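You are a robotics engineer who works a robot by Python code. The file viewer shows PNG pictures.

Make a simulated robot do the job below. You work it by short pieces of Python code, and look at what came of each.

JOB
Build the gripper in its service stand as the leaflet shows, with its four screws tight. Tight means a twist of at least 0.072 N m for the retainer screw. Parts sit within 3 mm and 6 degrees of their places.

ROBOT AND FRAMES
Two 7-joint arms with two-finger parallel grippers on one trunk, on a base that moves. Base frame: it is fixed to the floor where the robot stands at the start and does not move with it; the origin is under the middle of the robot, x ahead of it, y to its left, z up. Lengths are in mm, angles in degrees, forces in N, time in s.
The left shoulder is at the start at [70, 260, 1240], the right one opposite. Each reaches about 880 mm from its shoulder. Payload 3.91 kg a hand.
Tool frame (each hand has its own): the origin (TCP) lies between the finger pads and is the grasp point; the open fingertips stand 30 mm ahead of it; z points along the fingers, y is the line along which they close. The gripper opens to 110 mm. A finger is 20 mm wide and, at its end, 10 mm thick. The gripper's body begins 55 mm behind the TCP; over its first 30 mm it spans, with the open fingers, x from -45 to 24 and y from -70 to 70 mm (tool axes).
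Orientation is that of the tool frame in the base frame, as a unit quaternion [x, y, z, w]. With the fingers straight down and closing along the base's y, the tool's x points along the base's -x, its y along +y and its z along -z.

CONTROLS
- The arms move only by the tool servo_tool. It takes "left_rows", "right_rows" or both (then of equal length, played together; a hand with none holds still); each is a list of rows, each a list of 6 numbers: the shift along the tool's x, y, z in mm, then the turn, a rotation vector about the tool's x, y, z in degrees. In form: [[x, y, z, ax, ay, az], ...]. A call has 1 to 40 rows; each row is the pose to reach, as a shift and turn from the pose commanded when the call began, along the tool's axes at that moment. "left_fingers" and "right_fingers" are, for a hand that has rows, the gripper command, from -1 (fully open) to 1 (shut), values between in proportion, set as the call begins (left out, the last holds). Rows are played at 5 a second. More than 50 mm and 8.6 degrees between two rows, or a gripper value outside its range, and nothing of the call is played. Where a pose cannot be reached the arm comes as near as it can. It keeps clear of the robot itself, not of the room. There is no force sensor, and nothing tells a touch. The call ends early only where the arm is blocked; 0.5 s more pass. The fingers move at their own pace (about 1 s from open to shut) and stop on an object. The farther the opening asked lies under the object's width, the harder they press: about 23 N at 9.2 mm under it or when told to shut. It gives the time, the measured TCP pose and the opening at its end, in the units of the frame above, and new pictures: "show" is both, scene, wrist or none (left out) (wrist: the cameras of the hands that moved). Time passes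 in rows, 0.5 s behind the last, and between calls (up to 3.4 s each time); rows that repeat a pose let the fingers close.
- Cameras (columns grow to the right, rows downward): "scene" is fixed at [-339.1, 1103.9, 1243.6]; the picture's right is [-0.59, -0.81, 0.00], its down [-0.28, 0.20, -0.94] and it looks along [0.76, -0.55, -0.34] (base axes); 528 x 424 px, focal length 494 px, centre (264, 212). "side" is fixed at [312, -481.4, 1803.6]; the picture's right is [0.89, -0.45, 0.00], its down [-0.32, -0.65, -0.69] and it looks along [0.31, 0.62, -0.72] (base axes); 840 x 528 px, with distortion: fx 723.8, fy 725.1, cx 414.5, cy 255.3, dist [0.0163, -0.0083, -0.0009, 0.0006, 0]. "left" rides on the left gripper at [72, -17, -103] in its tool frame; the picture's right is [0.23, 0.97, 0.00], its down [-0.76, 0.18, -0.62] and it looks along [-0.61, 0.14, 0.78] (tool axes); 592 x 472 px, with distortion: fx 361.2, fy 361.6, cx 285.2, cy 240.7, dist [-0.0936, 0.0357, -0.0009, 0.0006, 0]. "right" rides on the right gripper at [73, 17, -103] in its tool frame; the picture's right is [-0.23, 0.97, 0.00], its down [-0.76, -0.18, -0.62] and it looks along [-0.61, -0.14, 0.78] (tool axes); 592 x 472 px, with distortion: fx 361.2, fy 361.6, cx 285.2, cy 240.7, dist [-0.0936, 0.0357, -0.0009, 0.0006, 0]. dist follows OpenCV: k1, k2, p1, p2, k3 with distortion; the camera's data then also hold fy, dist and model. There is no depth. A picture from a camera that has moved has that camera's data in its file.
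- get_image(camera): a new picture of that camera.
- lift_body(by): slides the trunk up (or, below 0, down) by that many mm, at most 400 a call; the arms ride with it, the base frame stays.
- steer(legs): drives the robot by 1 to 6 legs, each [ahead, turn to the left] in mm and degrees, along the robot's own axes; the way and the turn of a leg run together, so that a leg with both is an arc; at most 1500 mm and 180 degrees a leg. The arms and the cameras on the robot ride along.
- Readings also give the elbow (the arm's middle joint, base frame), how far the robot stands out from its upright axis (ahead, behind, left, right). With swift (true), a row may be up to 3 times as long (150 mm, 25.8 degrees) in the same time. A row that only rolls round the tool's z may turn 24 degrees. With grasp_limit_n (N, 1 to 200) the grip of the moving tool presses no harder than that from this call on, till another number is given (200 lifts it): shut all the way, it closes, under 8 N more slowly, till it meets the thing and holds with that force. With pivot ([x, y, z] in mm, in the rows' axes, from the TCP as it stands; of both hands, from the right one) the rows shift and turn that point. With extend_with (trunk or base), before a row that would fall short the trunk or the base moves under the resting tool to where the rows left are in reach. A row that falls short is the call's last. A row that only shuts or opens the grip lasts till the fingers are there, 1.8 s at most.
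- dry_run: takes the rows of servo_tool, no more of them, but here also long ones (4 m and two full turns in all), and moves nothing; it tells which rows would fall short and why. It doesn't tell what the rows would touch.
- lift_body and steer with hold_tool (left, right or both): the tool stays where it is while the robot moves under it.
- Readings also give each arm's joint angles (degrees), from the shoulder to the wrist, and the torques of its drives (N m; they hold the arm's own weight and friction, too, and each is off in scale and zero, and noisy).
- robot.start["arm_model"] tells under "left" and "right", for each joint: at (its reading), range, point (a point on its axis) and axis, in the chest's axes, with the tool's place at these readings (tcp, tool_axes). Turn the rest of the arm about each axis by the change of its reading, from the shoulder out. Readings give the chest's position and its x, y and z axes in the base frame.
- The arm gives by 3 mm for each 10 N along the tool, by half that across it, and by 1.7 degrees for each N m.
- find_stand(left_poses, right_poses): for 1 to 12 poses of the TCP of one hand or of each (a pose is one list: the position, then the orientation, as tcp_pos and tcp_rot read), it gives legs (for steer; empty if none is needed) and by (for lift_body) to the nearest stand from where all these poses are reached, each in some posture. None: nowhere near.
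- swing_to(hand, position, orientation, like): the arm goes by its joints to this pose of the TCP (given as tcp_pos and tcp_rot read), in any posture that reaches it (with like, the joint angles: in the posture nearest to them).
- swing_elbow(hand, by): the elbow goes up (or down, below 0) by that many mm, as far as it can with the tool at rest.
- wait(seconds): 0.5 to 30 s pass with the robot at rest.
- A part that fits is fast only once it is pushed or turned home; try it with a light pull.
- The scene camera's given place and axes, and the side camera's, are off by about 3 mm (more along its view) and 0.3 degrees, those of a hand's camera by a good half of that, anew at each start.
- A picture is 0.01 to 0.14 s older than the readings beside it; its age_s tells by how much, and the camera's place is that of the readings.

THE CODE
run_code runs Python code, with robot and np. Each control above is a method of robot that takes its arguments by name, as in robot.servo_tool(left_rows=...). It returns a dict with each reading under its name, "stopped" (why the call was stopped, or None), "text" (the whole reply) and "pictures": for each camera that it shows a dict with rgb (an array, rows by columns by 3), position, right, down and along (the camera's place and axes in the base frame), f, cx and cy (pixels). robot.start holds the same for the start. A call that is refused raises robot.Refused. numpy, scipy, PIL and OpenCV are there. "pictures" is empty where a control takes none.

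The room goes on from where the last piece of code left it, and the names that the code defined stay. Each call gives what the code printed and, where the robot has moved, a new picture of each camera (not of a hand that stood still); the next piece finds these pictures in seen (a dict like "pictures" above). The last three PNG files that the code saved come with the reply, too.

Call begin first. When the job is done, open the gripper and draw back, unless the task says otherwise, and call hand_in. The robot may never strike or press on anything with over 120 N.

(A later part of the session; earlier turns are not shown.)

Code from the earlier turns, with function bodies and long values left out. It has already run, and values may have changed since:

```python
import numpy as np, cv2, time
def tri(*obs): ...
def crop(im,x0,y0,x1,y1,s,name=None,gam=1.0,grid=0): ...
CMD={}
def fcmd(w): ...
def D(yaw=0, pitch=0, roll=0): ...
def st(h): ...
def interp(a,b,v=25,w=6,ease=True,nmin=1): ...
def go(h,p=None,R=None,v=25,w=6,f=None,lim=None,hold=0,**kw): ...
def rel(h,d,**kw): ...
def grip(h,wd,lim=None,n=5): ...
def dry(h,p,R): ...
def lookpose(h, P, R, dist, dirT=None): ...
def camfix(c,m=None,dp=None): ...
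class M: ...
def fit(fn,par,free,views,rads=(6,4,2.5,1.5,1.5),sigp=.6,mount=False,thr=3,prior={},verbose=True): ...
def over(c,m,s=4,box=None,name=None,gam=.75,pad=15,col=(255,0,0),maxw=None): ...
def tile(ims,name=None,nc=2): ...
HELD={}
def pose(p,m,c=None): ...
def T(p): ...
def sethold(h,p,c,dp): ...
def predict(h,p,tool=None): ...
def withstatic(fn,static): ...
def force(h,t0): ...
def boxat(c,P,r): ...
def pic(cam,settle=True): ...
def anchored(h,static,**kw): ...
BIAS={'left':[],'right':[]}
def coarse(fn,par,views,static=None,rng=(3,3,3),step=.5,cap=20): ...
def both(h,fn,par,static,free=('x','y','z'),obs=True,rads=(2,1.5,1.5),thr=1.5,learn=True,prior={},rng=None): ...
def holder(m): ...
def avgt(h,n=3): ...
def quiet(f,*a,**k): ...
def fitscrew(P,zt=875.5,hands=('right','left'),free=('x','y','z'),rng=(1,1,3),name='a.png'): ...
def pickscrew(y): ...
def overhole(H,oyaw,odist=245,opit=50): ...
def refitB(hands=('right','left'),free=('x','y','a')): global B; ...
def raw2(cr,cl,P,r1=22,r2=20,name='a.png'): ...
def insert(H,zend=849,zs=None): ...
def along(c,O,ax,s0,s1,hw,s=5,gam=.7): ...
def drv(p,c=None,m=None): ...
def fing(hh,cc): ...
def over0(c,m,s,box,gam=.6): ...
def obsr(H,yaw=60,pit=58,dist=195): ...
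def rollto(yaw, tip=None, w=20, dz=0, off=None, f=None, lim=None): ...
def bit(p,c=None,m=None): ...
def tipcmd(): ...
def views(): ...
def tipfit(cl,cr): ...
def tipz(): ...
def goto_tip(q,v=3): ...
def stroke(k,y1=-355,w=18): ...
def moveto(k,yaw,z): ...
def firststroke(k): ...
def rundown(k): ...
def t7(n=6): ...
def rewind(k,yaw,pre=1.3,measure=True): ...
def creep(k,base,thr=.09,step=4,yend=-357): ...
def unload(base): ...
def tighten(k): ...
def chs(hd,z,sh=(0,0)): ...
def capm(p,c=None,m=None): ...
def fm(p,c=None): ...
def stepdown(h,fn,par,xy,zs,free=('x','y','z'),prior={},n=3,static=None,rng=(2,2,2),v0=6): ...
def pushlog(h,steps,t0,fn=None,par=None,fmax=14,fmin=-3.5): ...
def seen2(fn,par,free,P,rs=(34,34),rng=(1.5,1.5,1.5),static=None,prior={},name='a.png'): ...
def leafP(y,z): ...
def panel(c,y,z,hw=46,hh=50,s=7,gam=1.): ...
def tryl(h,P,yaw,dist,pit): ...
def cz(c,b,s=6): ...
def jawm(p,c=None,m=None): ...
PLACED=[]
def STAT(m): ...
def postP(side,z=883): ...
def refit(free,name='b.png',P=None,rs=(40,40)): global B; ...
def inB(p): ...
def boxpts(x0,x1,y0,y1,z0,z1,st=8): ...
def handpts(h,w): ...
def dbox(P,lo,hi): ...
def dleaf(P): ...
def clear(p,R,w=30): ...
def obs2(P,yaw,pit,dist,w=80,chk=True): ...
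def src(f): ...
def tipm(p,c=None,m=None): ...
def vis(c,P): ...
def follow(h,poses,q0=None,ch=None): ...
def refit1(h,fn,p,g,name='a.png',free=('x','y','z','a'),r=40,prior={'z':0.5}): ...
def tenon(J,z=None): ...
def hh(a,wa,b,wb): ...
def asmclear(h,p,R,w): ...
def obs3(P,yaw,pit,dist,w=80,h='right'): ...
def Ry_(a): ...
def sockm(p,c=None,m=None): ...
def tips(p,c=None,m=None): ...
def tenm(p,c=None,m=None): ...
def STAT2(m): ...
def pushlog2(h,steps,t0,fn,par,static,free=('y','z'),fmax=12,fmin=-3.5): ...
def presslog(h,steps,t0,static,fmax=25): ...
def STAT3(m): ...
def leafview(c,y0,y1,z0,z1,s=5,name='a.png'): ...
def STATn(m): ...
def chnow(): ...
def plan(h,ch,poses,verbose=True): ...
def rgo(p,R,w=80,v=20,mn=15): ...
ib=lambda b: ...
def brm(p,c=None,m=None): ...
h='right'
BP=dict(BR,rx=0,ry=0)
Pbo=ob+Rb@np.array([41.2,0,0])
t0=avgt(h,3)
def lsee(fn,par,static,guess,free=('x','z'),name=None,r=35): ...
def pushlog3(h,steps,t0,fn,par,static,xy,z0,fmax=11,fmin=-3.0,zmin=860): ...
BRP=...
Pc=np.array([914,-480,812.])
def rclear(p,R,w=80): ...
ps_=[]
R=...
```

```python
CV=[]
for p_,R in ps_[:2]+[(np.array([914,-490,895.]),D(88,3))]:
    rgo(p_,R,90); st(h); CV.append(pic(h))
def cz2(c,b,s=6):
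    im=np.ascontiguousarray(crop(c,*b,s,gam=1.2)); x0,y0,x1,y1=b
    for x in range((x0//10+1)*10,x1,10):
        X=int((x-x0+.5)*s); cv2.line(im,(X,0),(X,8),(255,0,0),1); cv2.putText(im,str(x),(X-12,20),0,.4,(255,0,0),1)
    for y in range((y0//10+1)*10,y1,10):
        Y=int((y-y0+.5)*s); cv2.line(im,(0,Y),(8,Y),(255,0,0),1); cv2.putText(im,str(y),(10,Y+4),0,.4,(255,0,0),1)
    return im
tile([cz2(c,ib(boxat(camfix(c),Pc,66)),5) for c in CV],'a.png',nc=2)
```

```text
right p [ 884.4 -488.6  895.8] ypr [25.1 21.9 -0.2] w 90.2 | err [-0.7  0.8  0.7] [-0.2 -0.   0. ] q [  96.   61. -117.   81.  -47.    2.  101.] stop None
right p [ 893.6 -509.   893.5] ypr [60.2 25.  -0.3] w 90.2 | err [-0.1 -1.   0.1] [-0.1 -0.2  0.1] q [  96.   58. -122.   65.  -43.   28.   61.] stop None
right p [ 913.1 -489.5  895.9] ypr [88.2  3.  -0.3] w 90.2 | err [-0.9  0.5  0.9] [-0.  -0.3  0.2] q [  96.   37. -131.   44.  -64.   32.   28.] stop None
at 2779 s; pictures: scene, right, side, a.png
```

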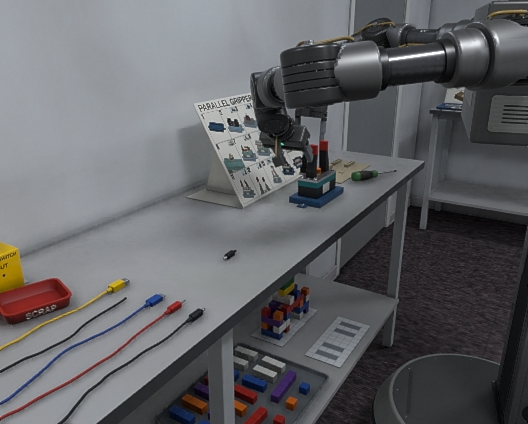

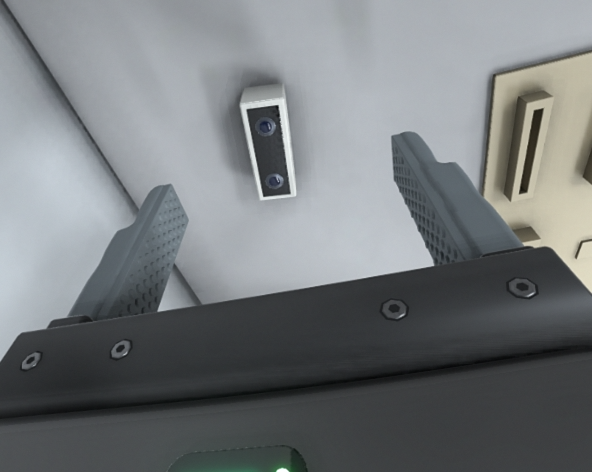

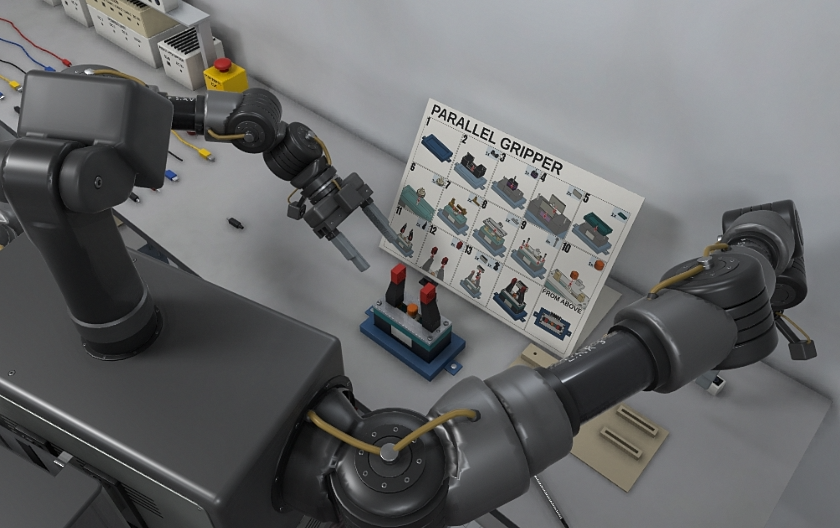

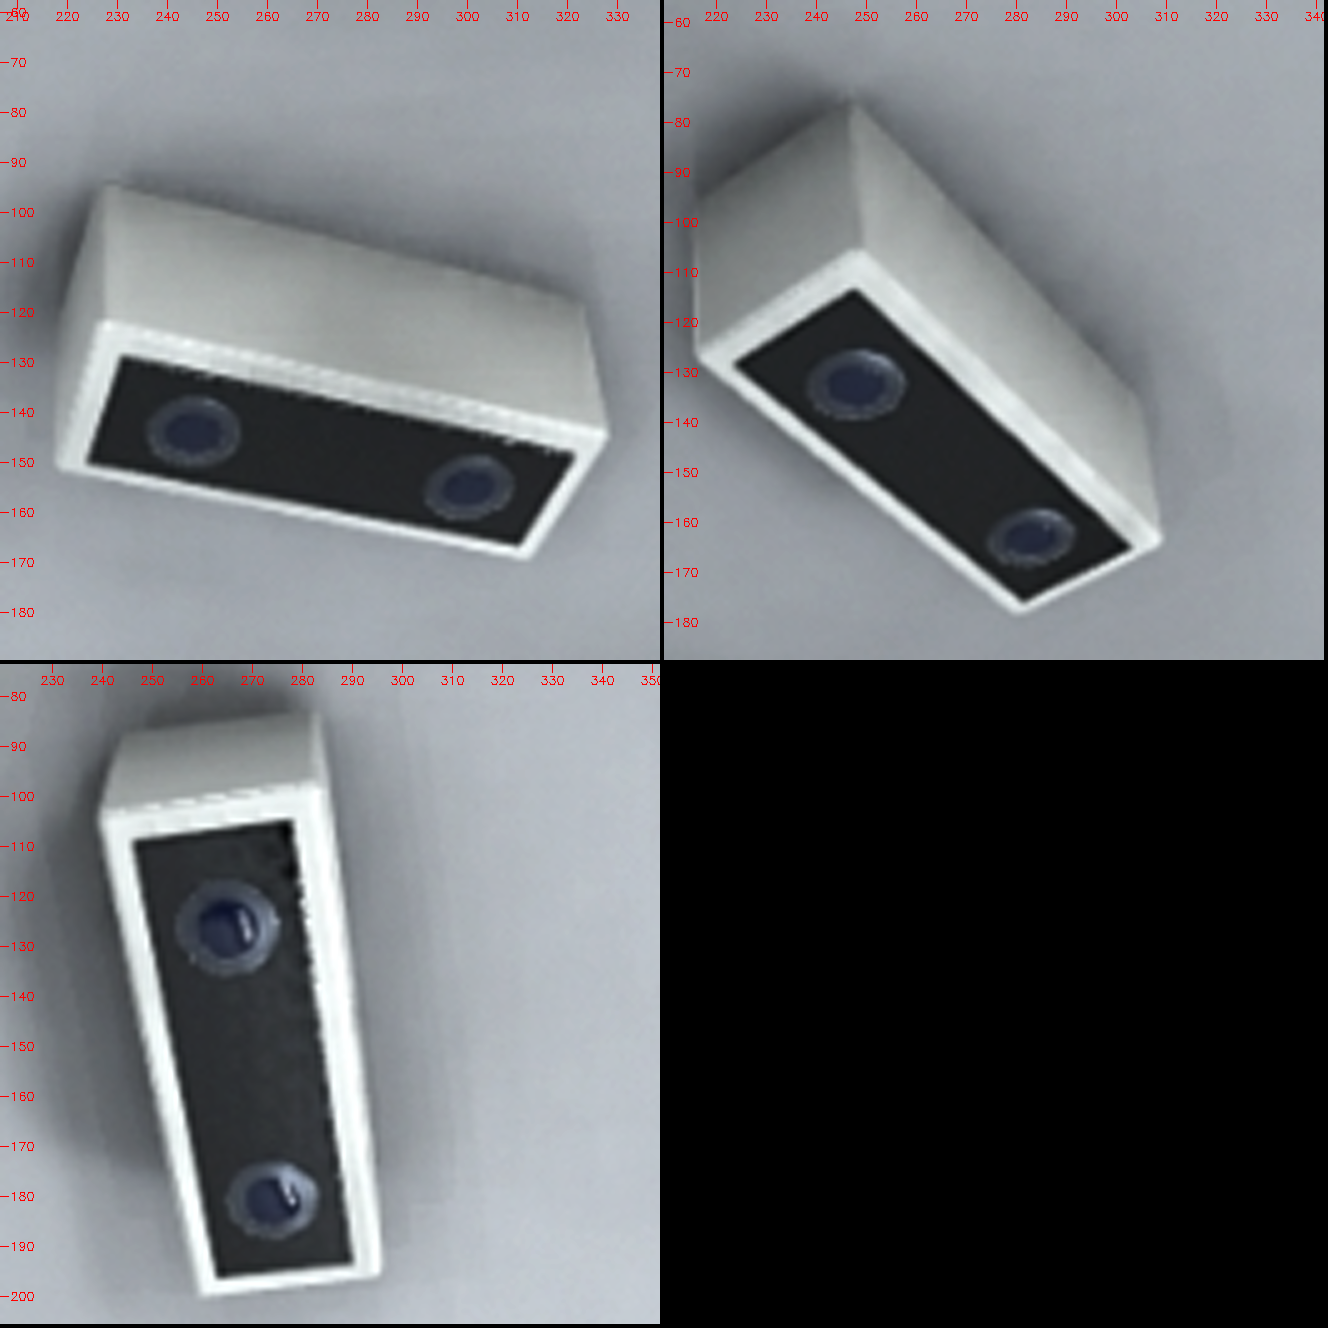

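```python
V_=[camfix(c) for c in CV]
def tr_(ob):
    r=tri(*[(V_[i],uv) for i,uv in ob]); return r[0] if isinstance(r,tuple) else r
K=[tr_(ob) for ob in ([(0,(231,128.5)),(1,(248,113)),(2,(278,104.5))],[(0,(224,150.3)),(1,(223.5,128.5)),(2,(246,109))],[(0,(311,166.8)),(1,(281.5,176)),(2,(262.5,196.3))],[(0,(321.5,148.3)),(1,(303.3,165)),(2,(290.5,193.5))])]
K=np.array(K); print(K.round(1), tr_([(0,(228,94)),(1,(247,75))]).round(1))
cen=K.mean(0); u=(K[1]-K[0]+K[2]-K[3])/2; v=(K[3]-K[0]+K[2]-K[1])/2
def camm(p,c=None,m=None):
    m=m or M(); pose(p,m); m.box(-p['hx'],p['hx'],-p['hy'],p['hy'],0,p['H'],n=16)
    m.rect(-p['fx'],p['fx'],-p['fy'],p['fy'],p['H']+p['fz'],16)
    for s in(1,-1): m.circ(0,s*p['ly'],p['lr'],p['H']+p['fz']+.3,14)
    return m
CM=dict(x=cen[0],y=cen[1],z=800,a=np.degrees(np.arctan2(-v[0],v[1])),hx=np.linalg.norm(u)/2+3,hy=np.linalg.norm(v)/2+3,H=cen[2]-800.3,fx=np.linalg.norm(u)/2,fy=np.linalg.norm(v)/2,fz=0.3,ly=16,lr=5)
print(CM)
q,info=fit(camm,CM,['x','y','z','a','hx','hy','H','fx','fy','ly','lr'],CV,rads=(3,2,1.5,1.5),thr=1.5,sigp=.8,prior={'z':.7})
tile([over(c,camm(q),s=5,box=boxat(c,np.array([q['x'],q['y'],812.]),66),gam=1.1) for c in info['cams']],'a.png',nc=2)
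```

```text
[[ 912.  -503.4  822.3]
 [ 927.6 -505.7  822.8]
 [ 935.3 -453.5  822.1]
 [ 919.1 -451.9  822.7]] [ 909.4 -505.   798.4]
{'x': np.float64(923.5222780082483), 'y': np.float64(-478.6209282424802), 'z': 800, 'a': np.float64(-8.095874644228056), 'hx': np.float64(11.014055241247746), 'hy': np.float64(29.147805319348297), 'H': np.float64(22.188793710071423), 'fx': np.float64(8.014055241247746), 'fy': np.float64(26.147805319348297), 'fz': 0.3, 'ly': 16, 'lr': 5}
x=923.27(0.60) y=-478.86(0.57) z=799.95(0.63) a=-8.12(0.15) hx=10.84(0.09) hy=28.86(0.15) H=22.55(0.20) fx=7.99(0.08) fy=26.07(0.13) ly=16.15(0.15) lr=5.07(0.09) | n 633 med 0.26
at 2779 s; pictures: a.png
```

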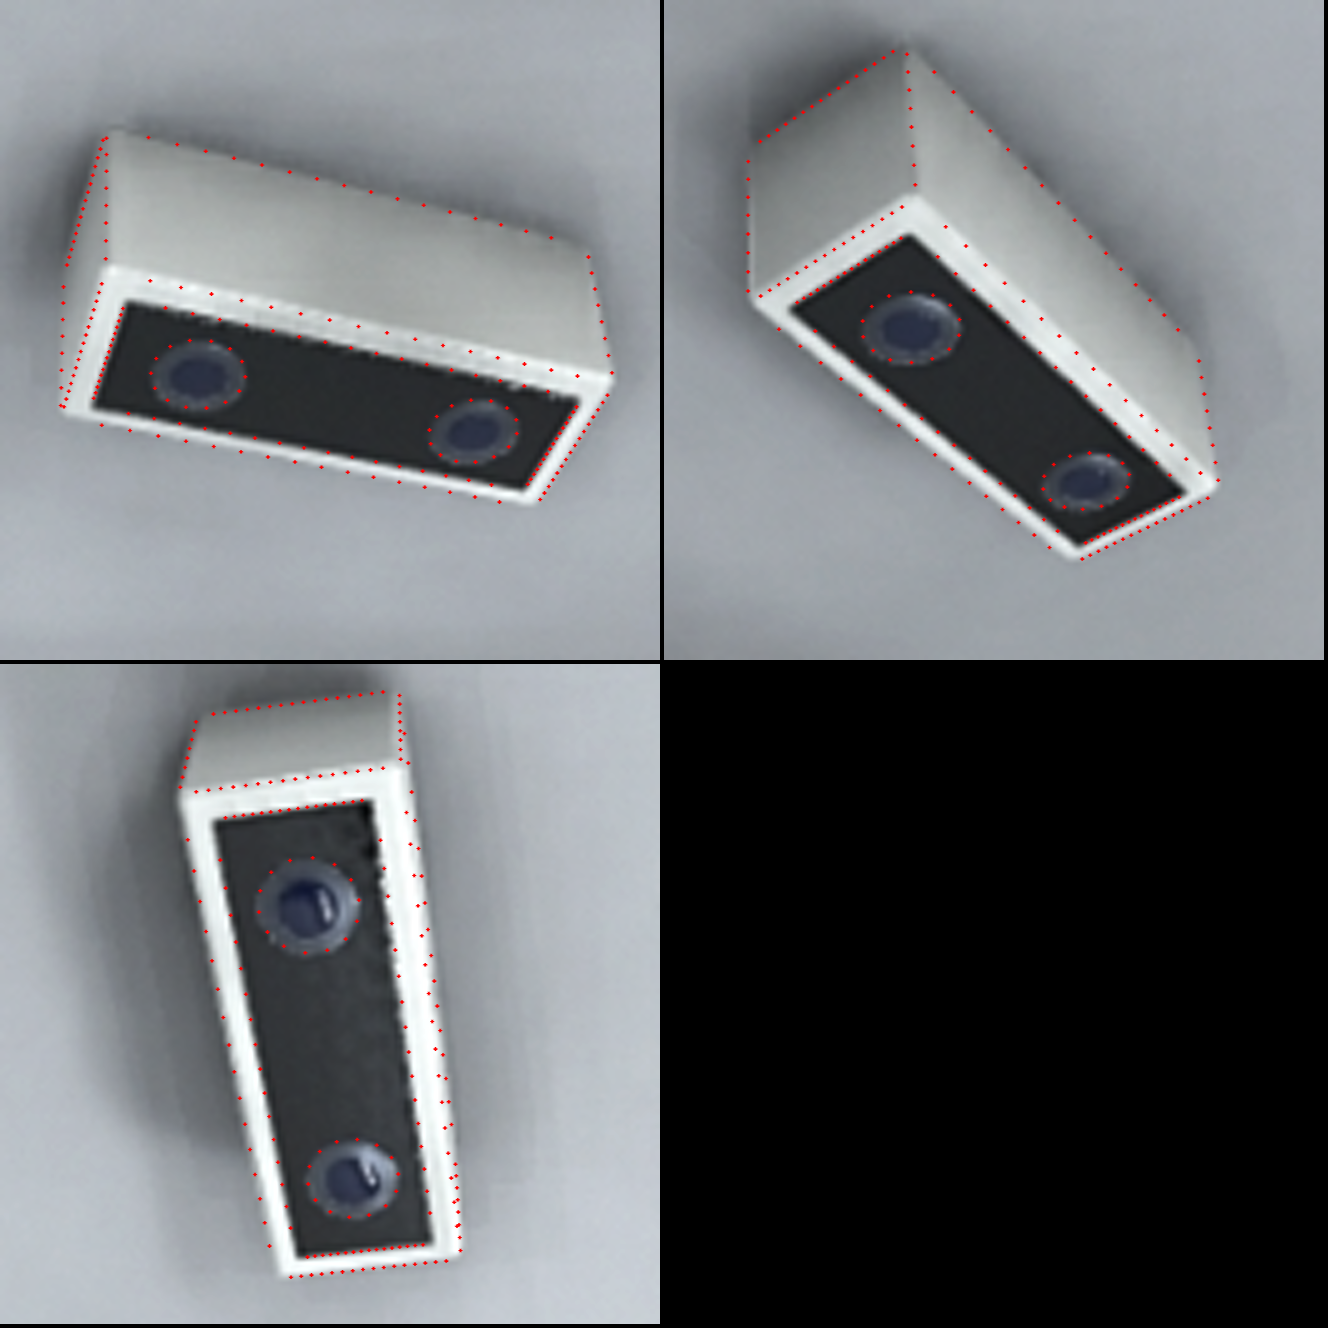

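```python
CM=q; g=np.array([0,0,35.]); R=D(CM['a']+90)
for z in (875,835): print(dry(h,np.array([CM['x'],CM['y'],z]),R)[:60],1025-(np.array([CM['x'],CM['y'],z])+handpts(h,40)@R.T)[:,0].max())
follow(h,[(np.array([CM['x'],CM['y'],z]),R) for z in (875,835)])
go(h,np.array([CM['x'],CM['y'],885.]),R,v=8,f=fcmd(40)); go(h,np.array([CM['x'],CM['y'],864.]),R,v=6); st(h)
p2,d,c=refit1(h,camm,CM,g)
```

```text
every row is in reach 25.366551714913953
every row is in reach 25.366551714913953
   [ 923. -479.  875.] [  91.   31. -133.   35.  -63.   35.   33.] err 0.00
   [ 923. -479.  835.] [  86.   29. -135.   29.  -59.   37.   35.] err 0.00
right p [ 922.4 -478.9  865.7] ypr [82.   0.1 -0.2] w 40.2 | err [-0.9 -0.1  1.7] [ 0.1 -0.2  0.1] q [  90.   32. -131.   34.  -64.   33.   32.] stop None
x=922.34(0.09) y=-479.87(0.13) z=799.98(0.27) a=-8.06(0.18) | n 207 med 0.31
to go [ -0.92  -1.13 -29.55]
at 2783 s; pictures: scene, right, side, a.png
```

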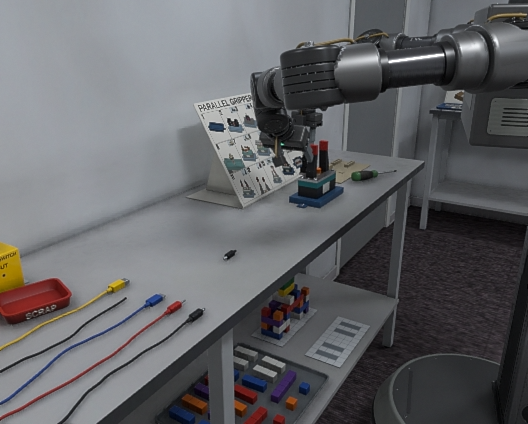

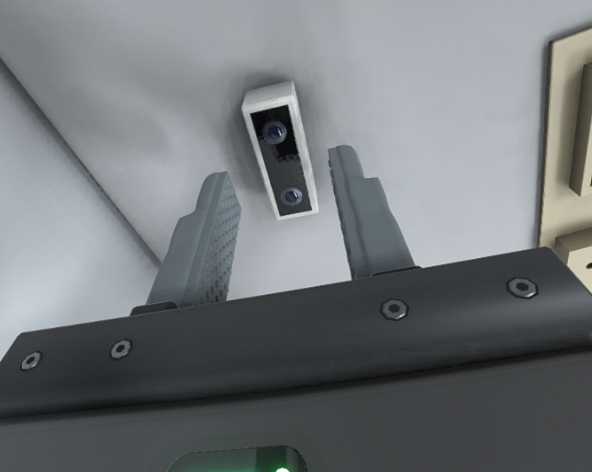

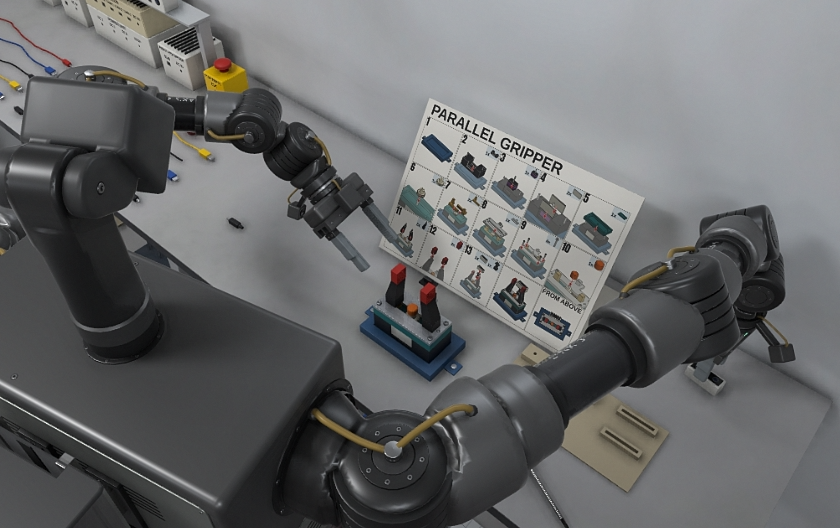

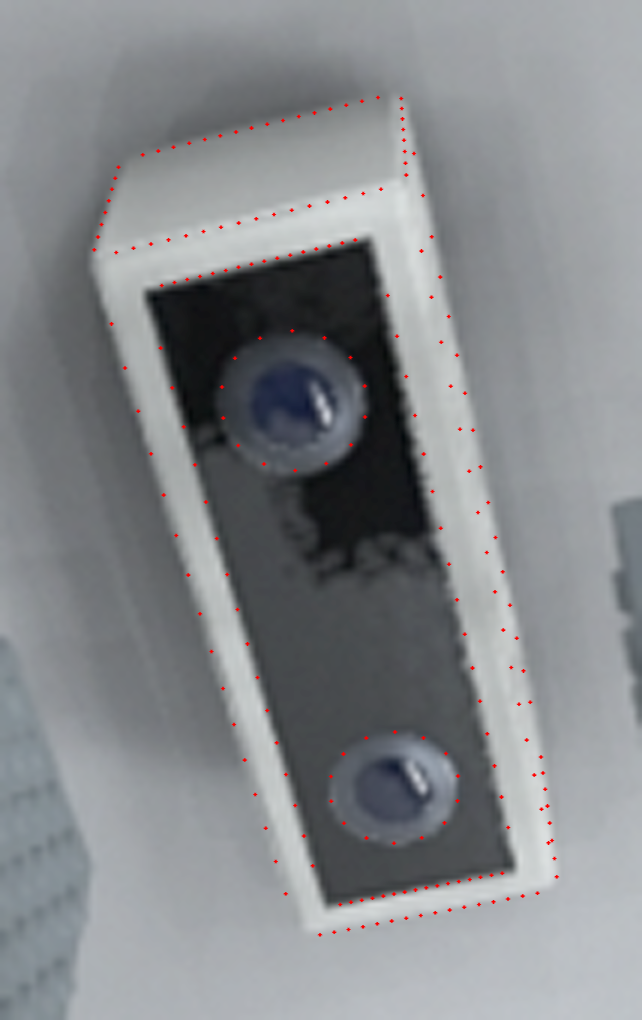

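```python
rel(h,d*[1,1,0]+[0,0,d[2]+10],v=6)
p3,d,c=refit1(h,camm,p2,g); rel(h,d+[0,0,1],v=3)
p3,d,c=refit1(h,camm,p3,g)
if abs(d[0])>0.7 or abs(d[1])>1 or abs(d[2])>1.2: rel(h,d*0.8,v=2); p3,d,c=refit1(h,camm,p3,g)
grip(h,27); p3,d,c=refit1(h,camm,p3,g); st(h)
assert np.abs(d).max()<2.2
sethold(h,p3,c,np.zeros(3)); HELD[h]=(HELD[h][0]*[1,0,1],np.array([[0,-1.,0],[-1,0,0],[0,0,-1]]))
grip(h,0); st(h)
rel(h,[0,0,12],v=4); rel(h,[-20,0,60],v=15); st(h)
CP=dict(CM,rx=0,ry=0)
c=pic(h); pq=predict(h,CP,c['tool']); q,info=fit(camm,pq,['x','y','z','a','rx','ry'],[c],rads=(3,2,2),thr=1.5,sigp=.05,prior={'z':.5,'x':.5,'a':1,'rx':1,'ry':1}); print(T(q)[0]-T(pq)[0],{k:round(q[k]-pq[k],2) for k in('a','rx','ry')}); over(info['cams'][0],camm(q),s=5,name='a.png',gam=1);
```

```text
x=923.06(0.08) y=-478.77(0.13) z=800.25(0.24) a=-8.02(0.16) | n 212 med 0.32
to go [ -0.4    0.95 -10.95]
x=922.85(0.08) y=-479.33(0.13) z=799.90(0.22) a=-8.13(0.15) | n 211 med 0.33
to go [ 0.51 -0.78  0.11]
x=922.89(0.09) y=-479.32(0.12) z=799.94(0.22) a=-8.17(0.17) | n 203 med 0.33
to go [ 0.25 -0.75  0.36]
right p [ 921.3 -479.5  835.4] ypr [82.   0.1 -0.3] w 26.8 | err [-0.6 -0.4  0.9] [ 0.1 -0.4  0.1] q [  86.   30. -131.   31.  -61.   34.   32.] stop None
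held [ 0.74 -0.25 34.64]
right p [ 921.5 -479.5  836.1] ypr [82.   0.2 -0.3] w 21.4 | err [-0.5 -0.5  1.6] [ 0.2 -0.3  0.1] q [  86.   30. -131.   31.  -61.   34.   32.] stop None
right p [ 902.7 -479.   906.9] ypr [82.   0.1 -0.3] w 21.4 | err [0.7 0.  0.4] [ 0.1 -0.4  0.1] q [  97.   39. -124.   50.  -70.   23.   35.] stop None
x=902.12(0.17) y=-479.64(0.18) z=871.01(0.25) a=-8.24(0.20) rx=-0.36(0.23) ry=0.52(0.41) | n 164 med 0.21
[-0.24620493 -0.23953644 -0.45667814] {'a': np.float64(-0.11), 'rx': np.float64(-0.48), 'ry': np.float64(0.59)}
at 2794 s; pictures: scene, right, side, a.png
```

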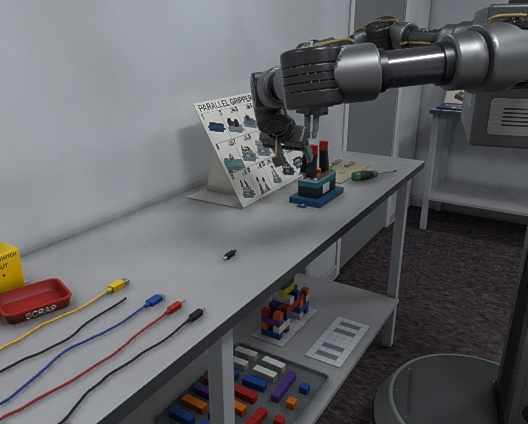

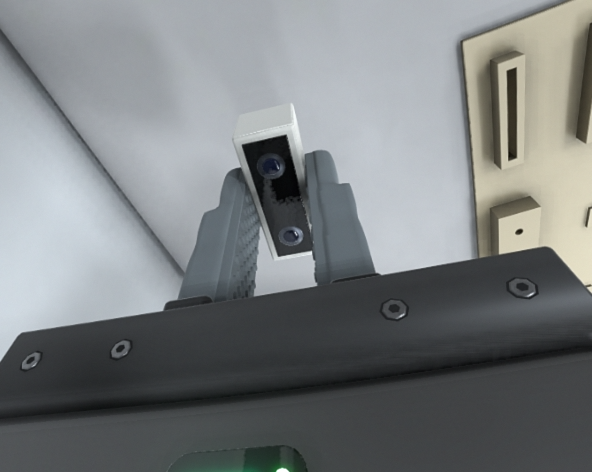

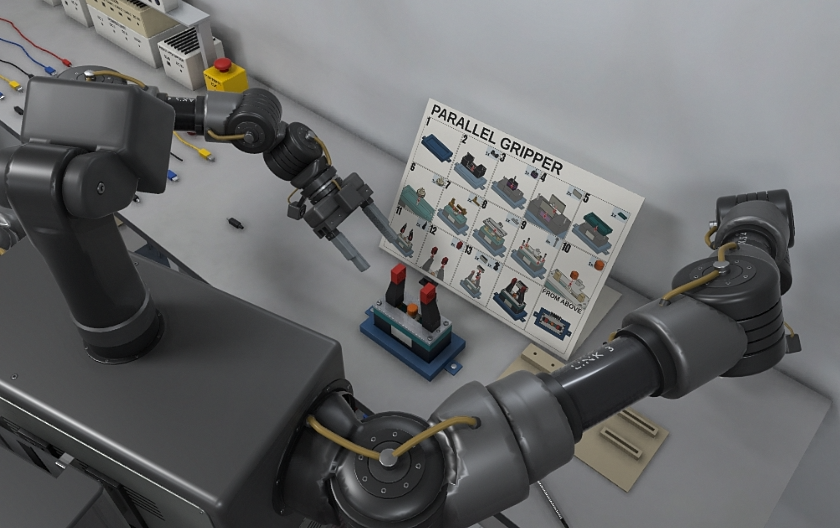

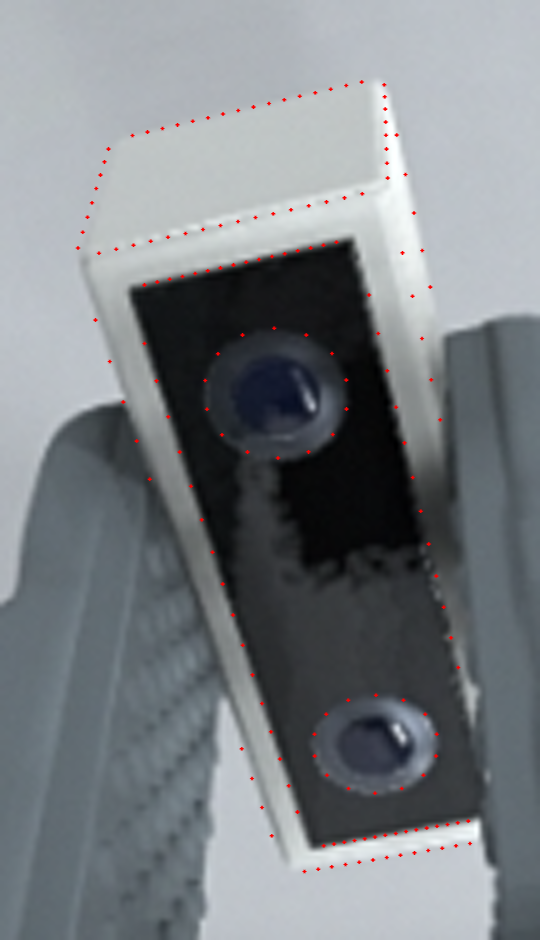

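```python
R=D(90.3); Rt=D(90.3,42); pz=np.array([722,-80,978.])-Rt@HELD[h][0]
wr=[(np.array([810,-430,980.]),D(88)),(np.array([740,-270,1025.]),R),(np.array([725,-150,1030.]),D(90.3,20)),(pz,Rt)]
a=CMD[h]
for b in wr:
    print('asm %.0f leaf %.0f hh %.0f'%(min(asmclear(h,*a_,22) for a_ in interp(a,b,10,5)),min(dleaf(p1+handpts(h,22)@R1.T) for p1,R1 in interp(a,b,10,5)),hh(CMD['left'],70,b,22))); a=b
follow(h,wr)
for b in wr[:2]: go(h,*b,v=20)
for b in wr[2:]: go(h,*b,v=14,w=5)
st(h); cr=pic(h); cl=pic('left'); o=cr['tool'][0]+cr['tool'][1]@HELD[h][0]
crop(cl,*boxat(camfix(cl),o,45),10,name='a.png',gam=.8);
```

```text
asm 283 leaf 111 hh 416
asm 151 leaf 93 hh 277
asm 52 leaf 135 hh 163
asm 20 leaf 125 hh 107
   [ 810. -430.  980.] [ 110.   51. -116.   89.  -79.   12.   52.] err 0.00
   [ 740. -270. 1025.] [ 112.   38. -107.  108.  -81.   15.   82.] err 0.00
   [ 725. -150. 1030.] [105.  35. -98. 109. -66.  12.  92.] err 0.00
   [ 722. -103. 1004.] [ 92.  41. -93. 112. -46.   5.  86.] err 0.00
right p [ 720.9 -104.1 1003. ] ypr [90.5 41.8 -0. ] w 21.4 | err [-1.2 -1.5 -1.2] [-0.2 -0.   0.2] q [  99.   41. -105.  113.  -37.    6.   88.] stop None
at 2805 s; pictures: scene, right, side, a.png
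```

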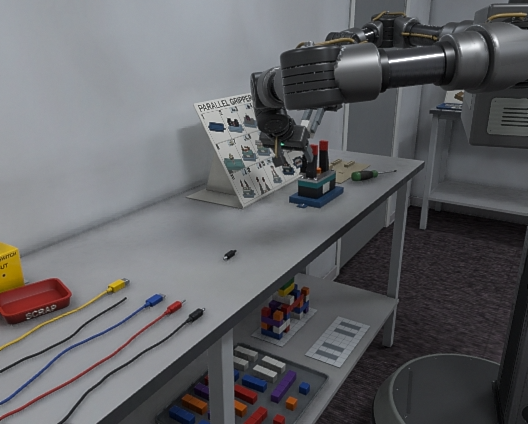

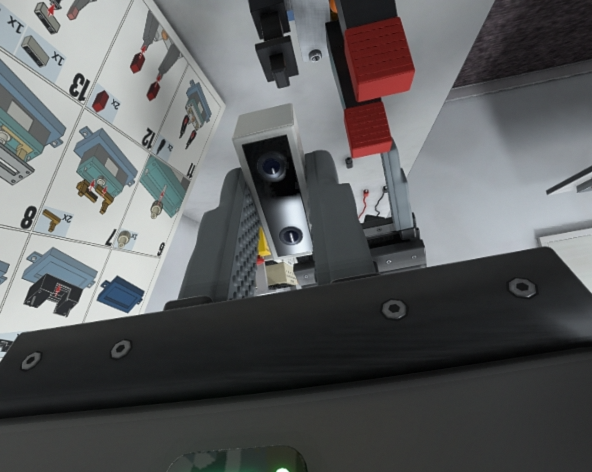

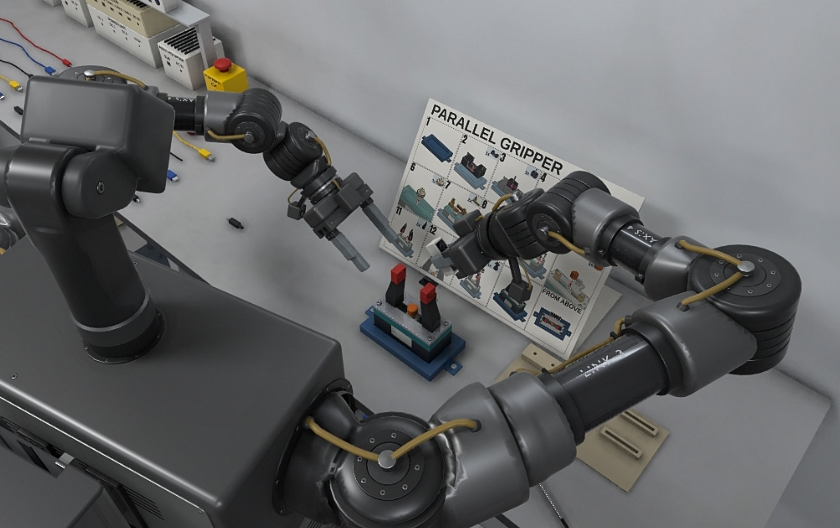

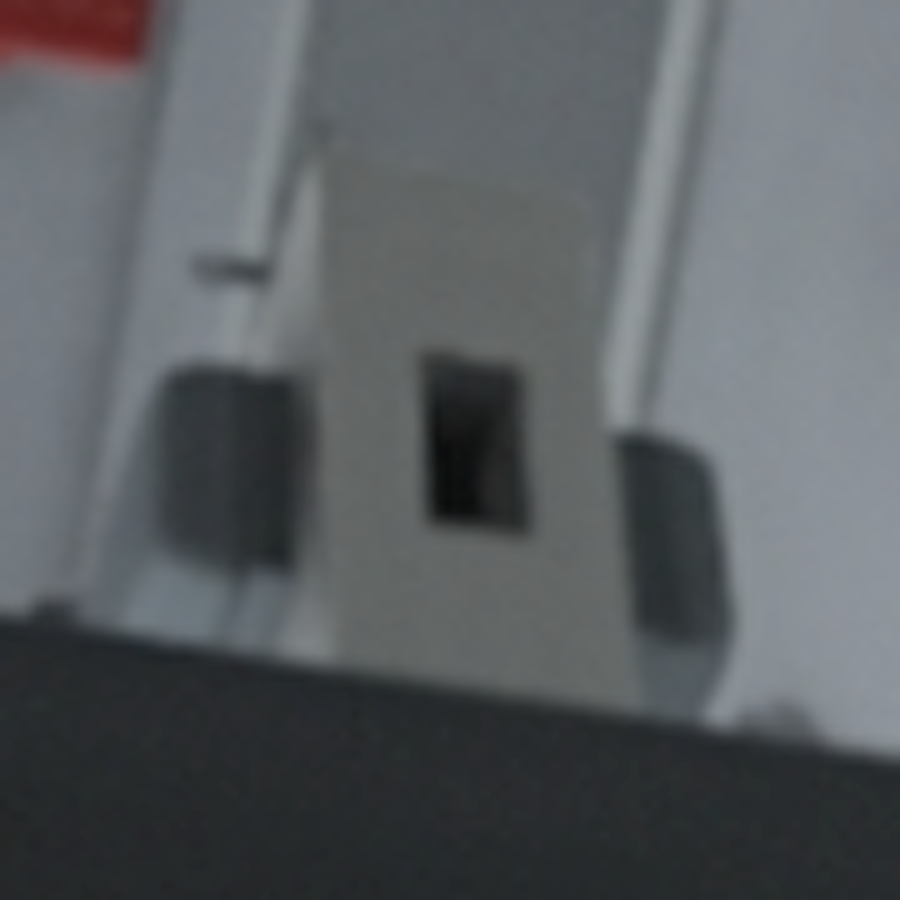

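```python
def cams_(p,c=None,m=None):
    m=camm(p,c,m); m.rect(p['ox']-p['sx'],p['ox']+p['sx'],p['oy']-p['sy'],p['oy']+p['sy'],-0.01,12); return m
cra=anchored(h,STAT); cla=anchored('left',STAT); cla['hands'][h]=cra['hands'][h]
pt=predict(h,CP,cra['tool']); pt.update(ox=0,oy=0,sx=3.9,sy=8.5)
q0=coarse(cams_,pt,[cla],None,(3,0,3))
q,info=fit(cams_,q0,['x','z','ox','oy','sx','sy'],[cla],rads=(2.5,2,1.5),thr=1.0,sigp=.05)
over(info['cams'][0],cams_(q),s=9,box=boxat(camfix(cl),o,45),name='b.png')
go(h,np.array([718,-75,1015.]),D(90.3,15),v=10,w=5); go(h,np.array([716.3,-55,985.]),R,v=8,w=4); st(h)
V=[anchored(h,STAT),anchored('left',STAT)]; BIAS[h]=[V[0]['tool'][0]-CMD[h][0]]; print(BIAS[h])
ob,Rb=T(BRP); Ptn=ob+Rb@np.array([0,0,BRP['z4']]); print(Ptn)
m=M(); STAT(m); tile([over(c,m,s=8,box=boxat(c,Ptn-[0,0,8],35),gam=.6) for c in V],'a.png')
```

```text
coarse [ 0.   0.  -0.5]
x=721.77(0.21) z=977.09(0.29) ox=0.54(0.26) oy=-0.98(0.45) sx=3.74(0.16) sy=8.22(0.21) | n 90 med 0.12
right p [714.7 -55.2 984.1] ypr [90.4  0.  -0.3] w 21.4 | err [-1.6 -0.2 -0.9] [ 0.  -0.3  0.1] q [ 110.    5. -115.   92.  -67.   19.   99.] stop None
[array([-0.48857125,  0.11939976, -1.80369932])]
[716.30007031 -62.87848094 920.19763723]
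at 2811 s; pictures: scene, right, side, b.png, a.png
```

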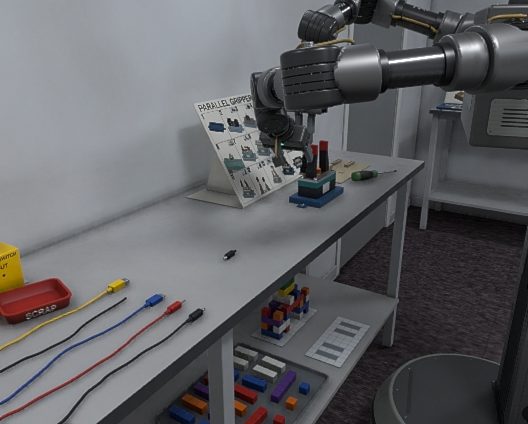

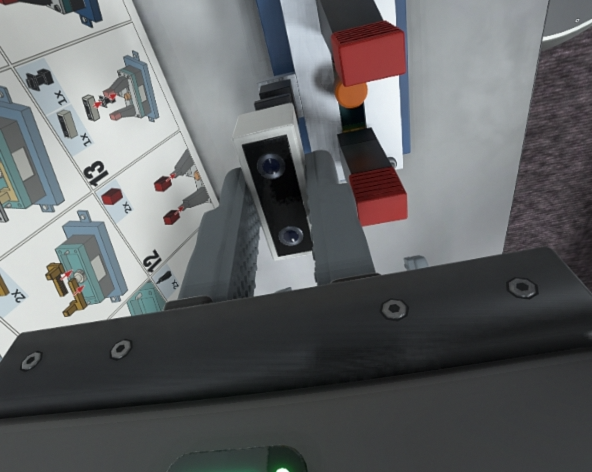

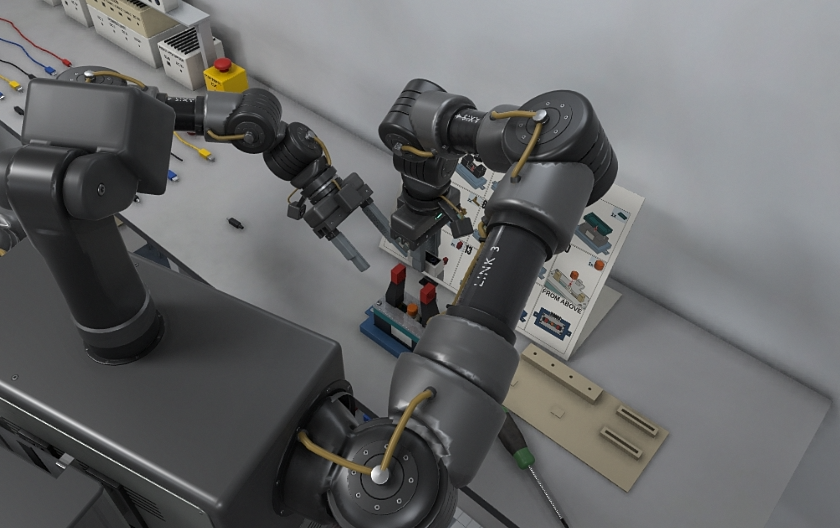

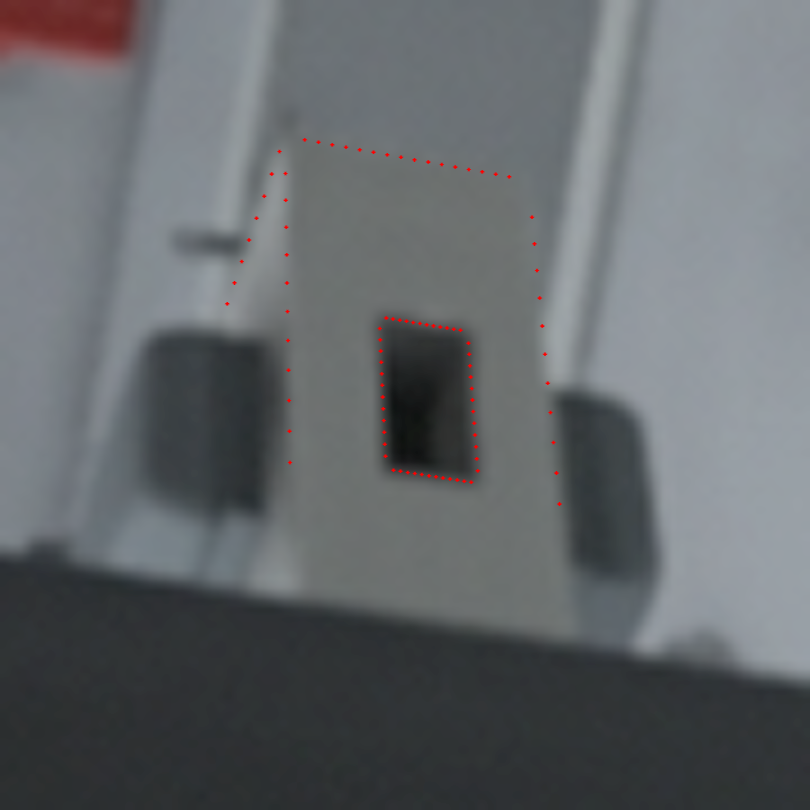

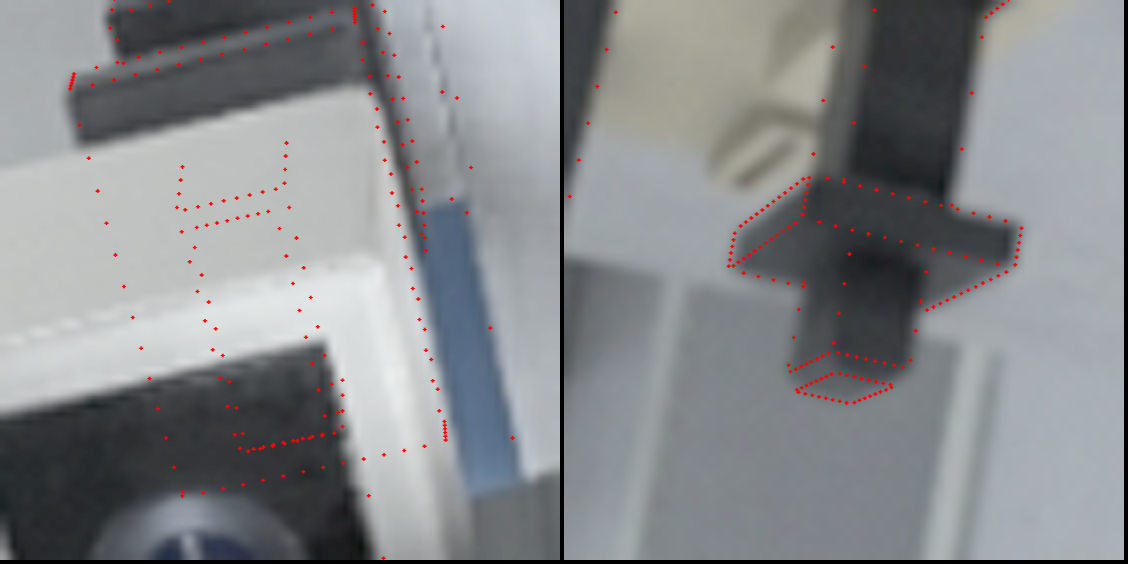

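```python
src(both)
p,info=stepdown(h,camm,CP,Ptn,[934,927,923.5,922.3],free=('x','y','z'),rng=None,v0=4,n=3)
F_=withstatic(camm,STAT)
tile([over(c,F_(p),s=s_,box=boxat(c,Ptn+[0,0,6],r_),gam=.7) for c,s_,r_ in zip(info['cams'],(3,8),(115,43))],'a.png')
```

```text
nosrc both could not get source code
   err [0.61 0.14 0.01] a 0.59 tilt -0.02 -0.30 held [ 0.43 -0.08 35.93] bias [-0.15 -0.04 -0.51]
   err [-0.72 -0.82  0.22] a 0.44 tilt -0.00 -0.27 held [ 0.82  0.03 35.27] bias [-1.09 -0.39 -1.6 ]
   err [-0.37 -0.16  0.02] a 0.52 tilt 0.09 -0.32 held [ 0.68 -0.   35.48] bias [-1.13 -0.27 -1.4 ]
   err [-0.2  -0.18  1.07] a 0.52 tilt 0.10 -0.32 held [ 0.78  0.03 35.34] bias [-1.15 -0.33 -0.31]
at 2819 s; pictures: scene, right, side, a.png
```

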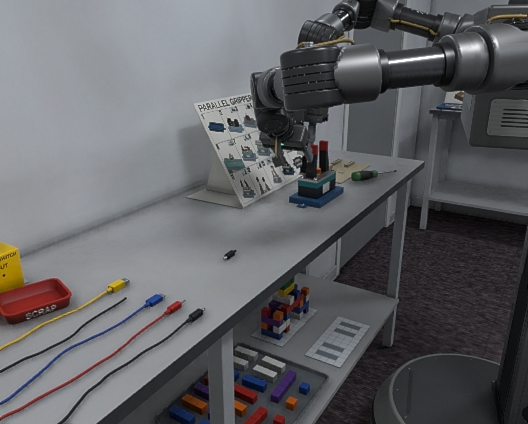

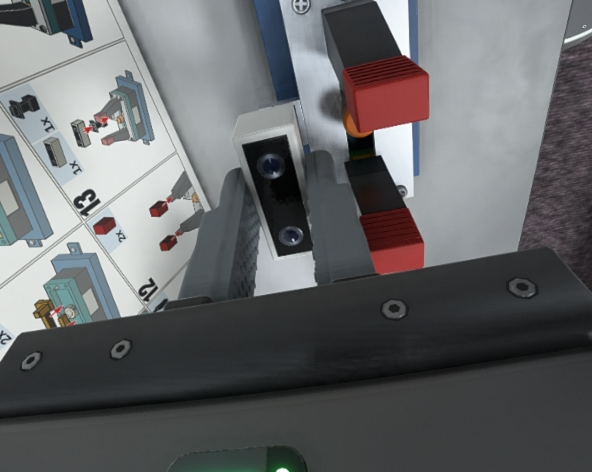

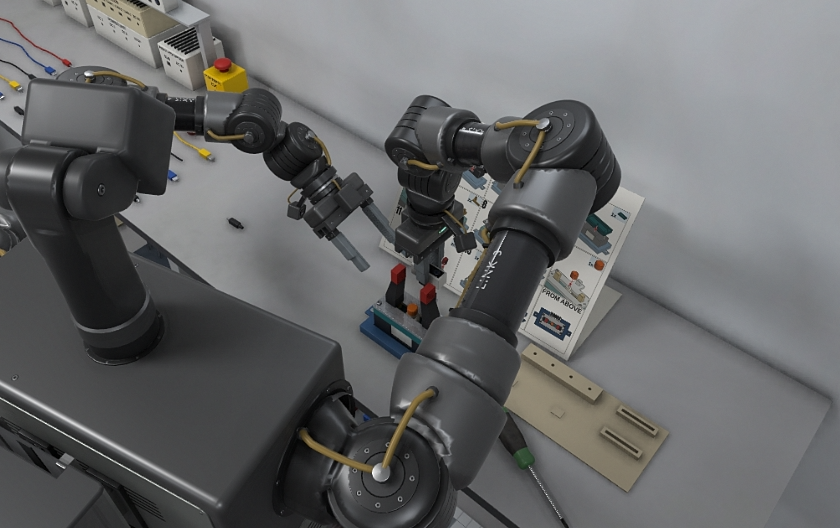

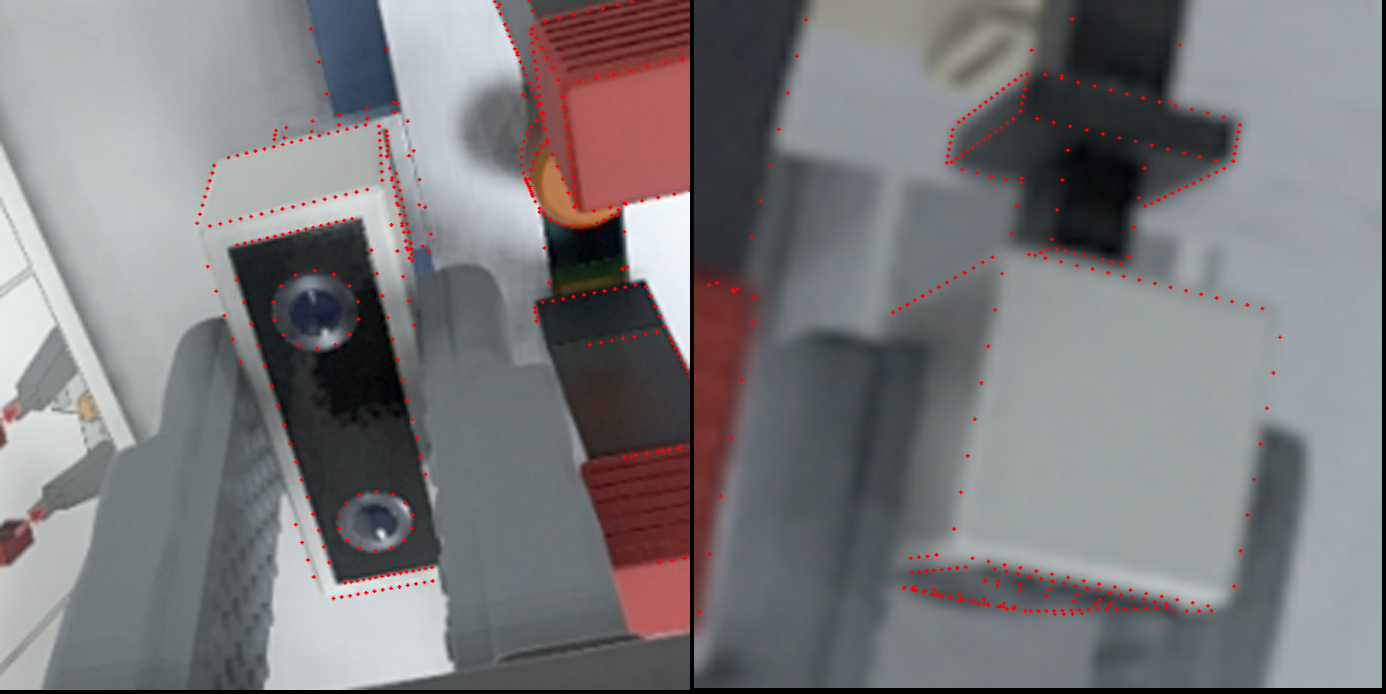

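```python
def pushlog4(h,steps,t0,fn,par,static,fmax=11,fmin=-3.0,ref=None,lag=None):
    for dz in steps:
        d=np.array([0,0,dz]) if np.isscalar(dz) else np.array(dz)
        rel(h,d,v=1); F=force(h,t0)
        p,info=quiet(both,h,fn,par,static,free=('x','y','z'),rads=(2.5,2,1.5),learn=False,rng=None); F=(F+force(h,t0))/2
        print('   cmd %.1f'%(CMD[h][0]+CMD[h][1]@HELD[h][0])[2],'F',F.round(1),'seen',(T(p)[0]-(0 if ref is None else np.r_[ref[:2],0])).round(2),'a %.1f'%p['a'])
        if F[2]>fmax or F[2]<fmin: break
    return p,info
t0=avgt(h,3)
p,info=pushlog4(h,[[0.1,0.1,-1.5],-1.2,-1.2,-1.2,-1.2],t0,camm,CP,STAT,fmax=6,ref=Ptn)
raw2(pic('right'),pic('left'),Ptn+[0,0,3],80,40)
```

```text
cmd 922.0 F [-0.1 -0.4  1.1] seen [  0.19  -0.02 920.97] a 0.5
   cmd 920.8 F [-0.3 -0.1  0.3] seen [  0.81   0.2  919.37] a 0.6
   cmd 919.6 F [0.2 0.5 0.1] seen [  0.54  -0.45 918.59] a 0.5
   cmd 918.4 F [-0.4 -0.2 -0.5] seen [  0.7   -0.29 918.24] a 0.5
   cmd 917.2 F [0.  0.4 0.7] seen [  1.03  -0.01 916.46] a 0.4
at 2830 s; pictures: scene, right, side, a.png
```

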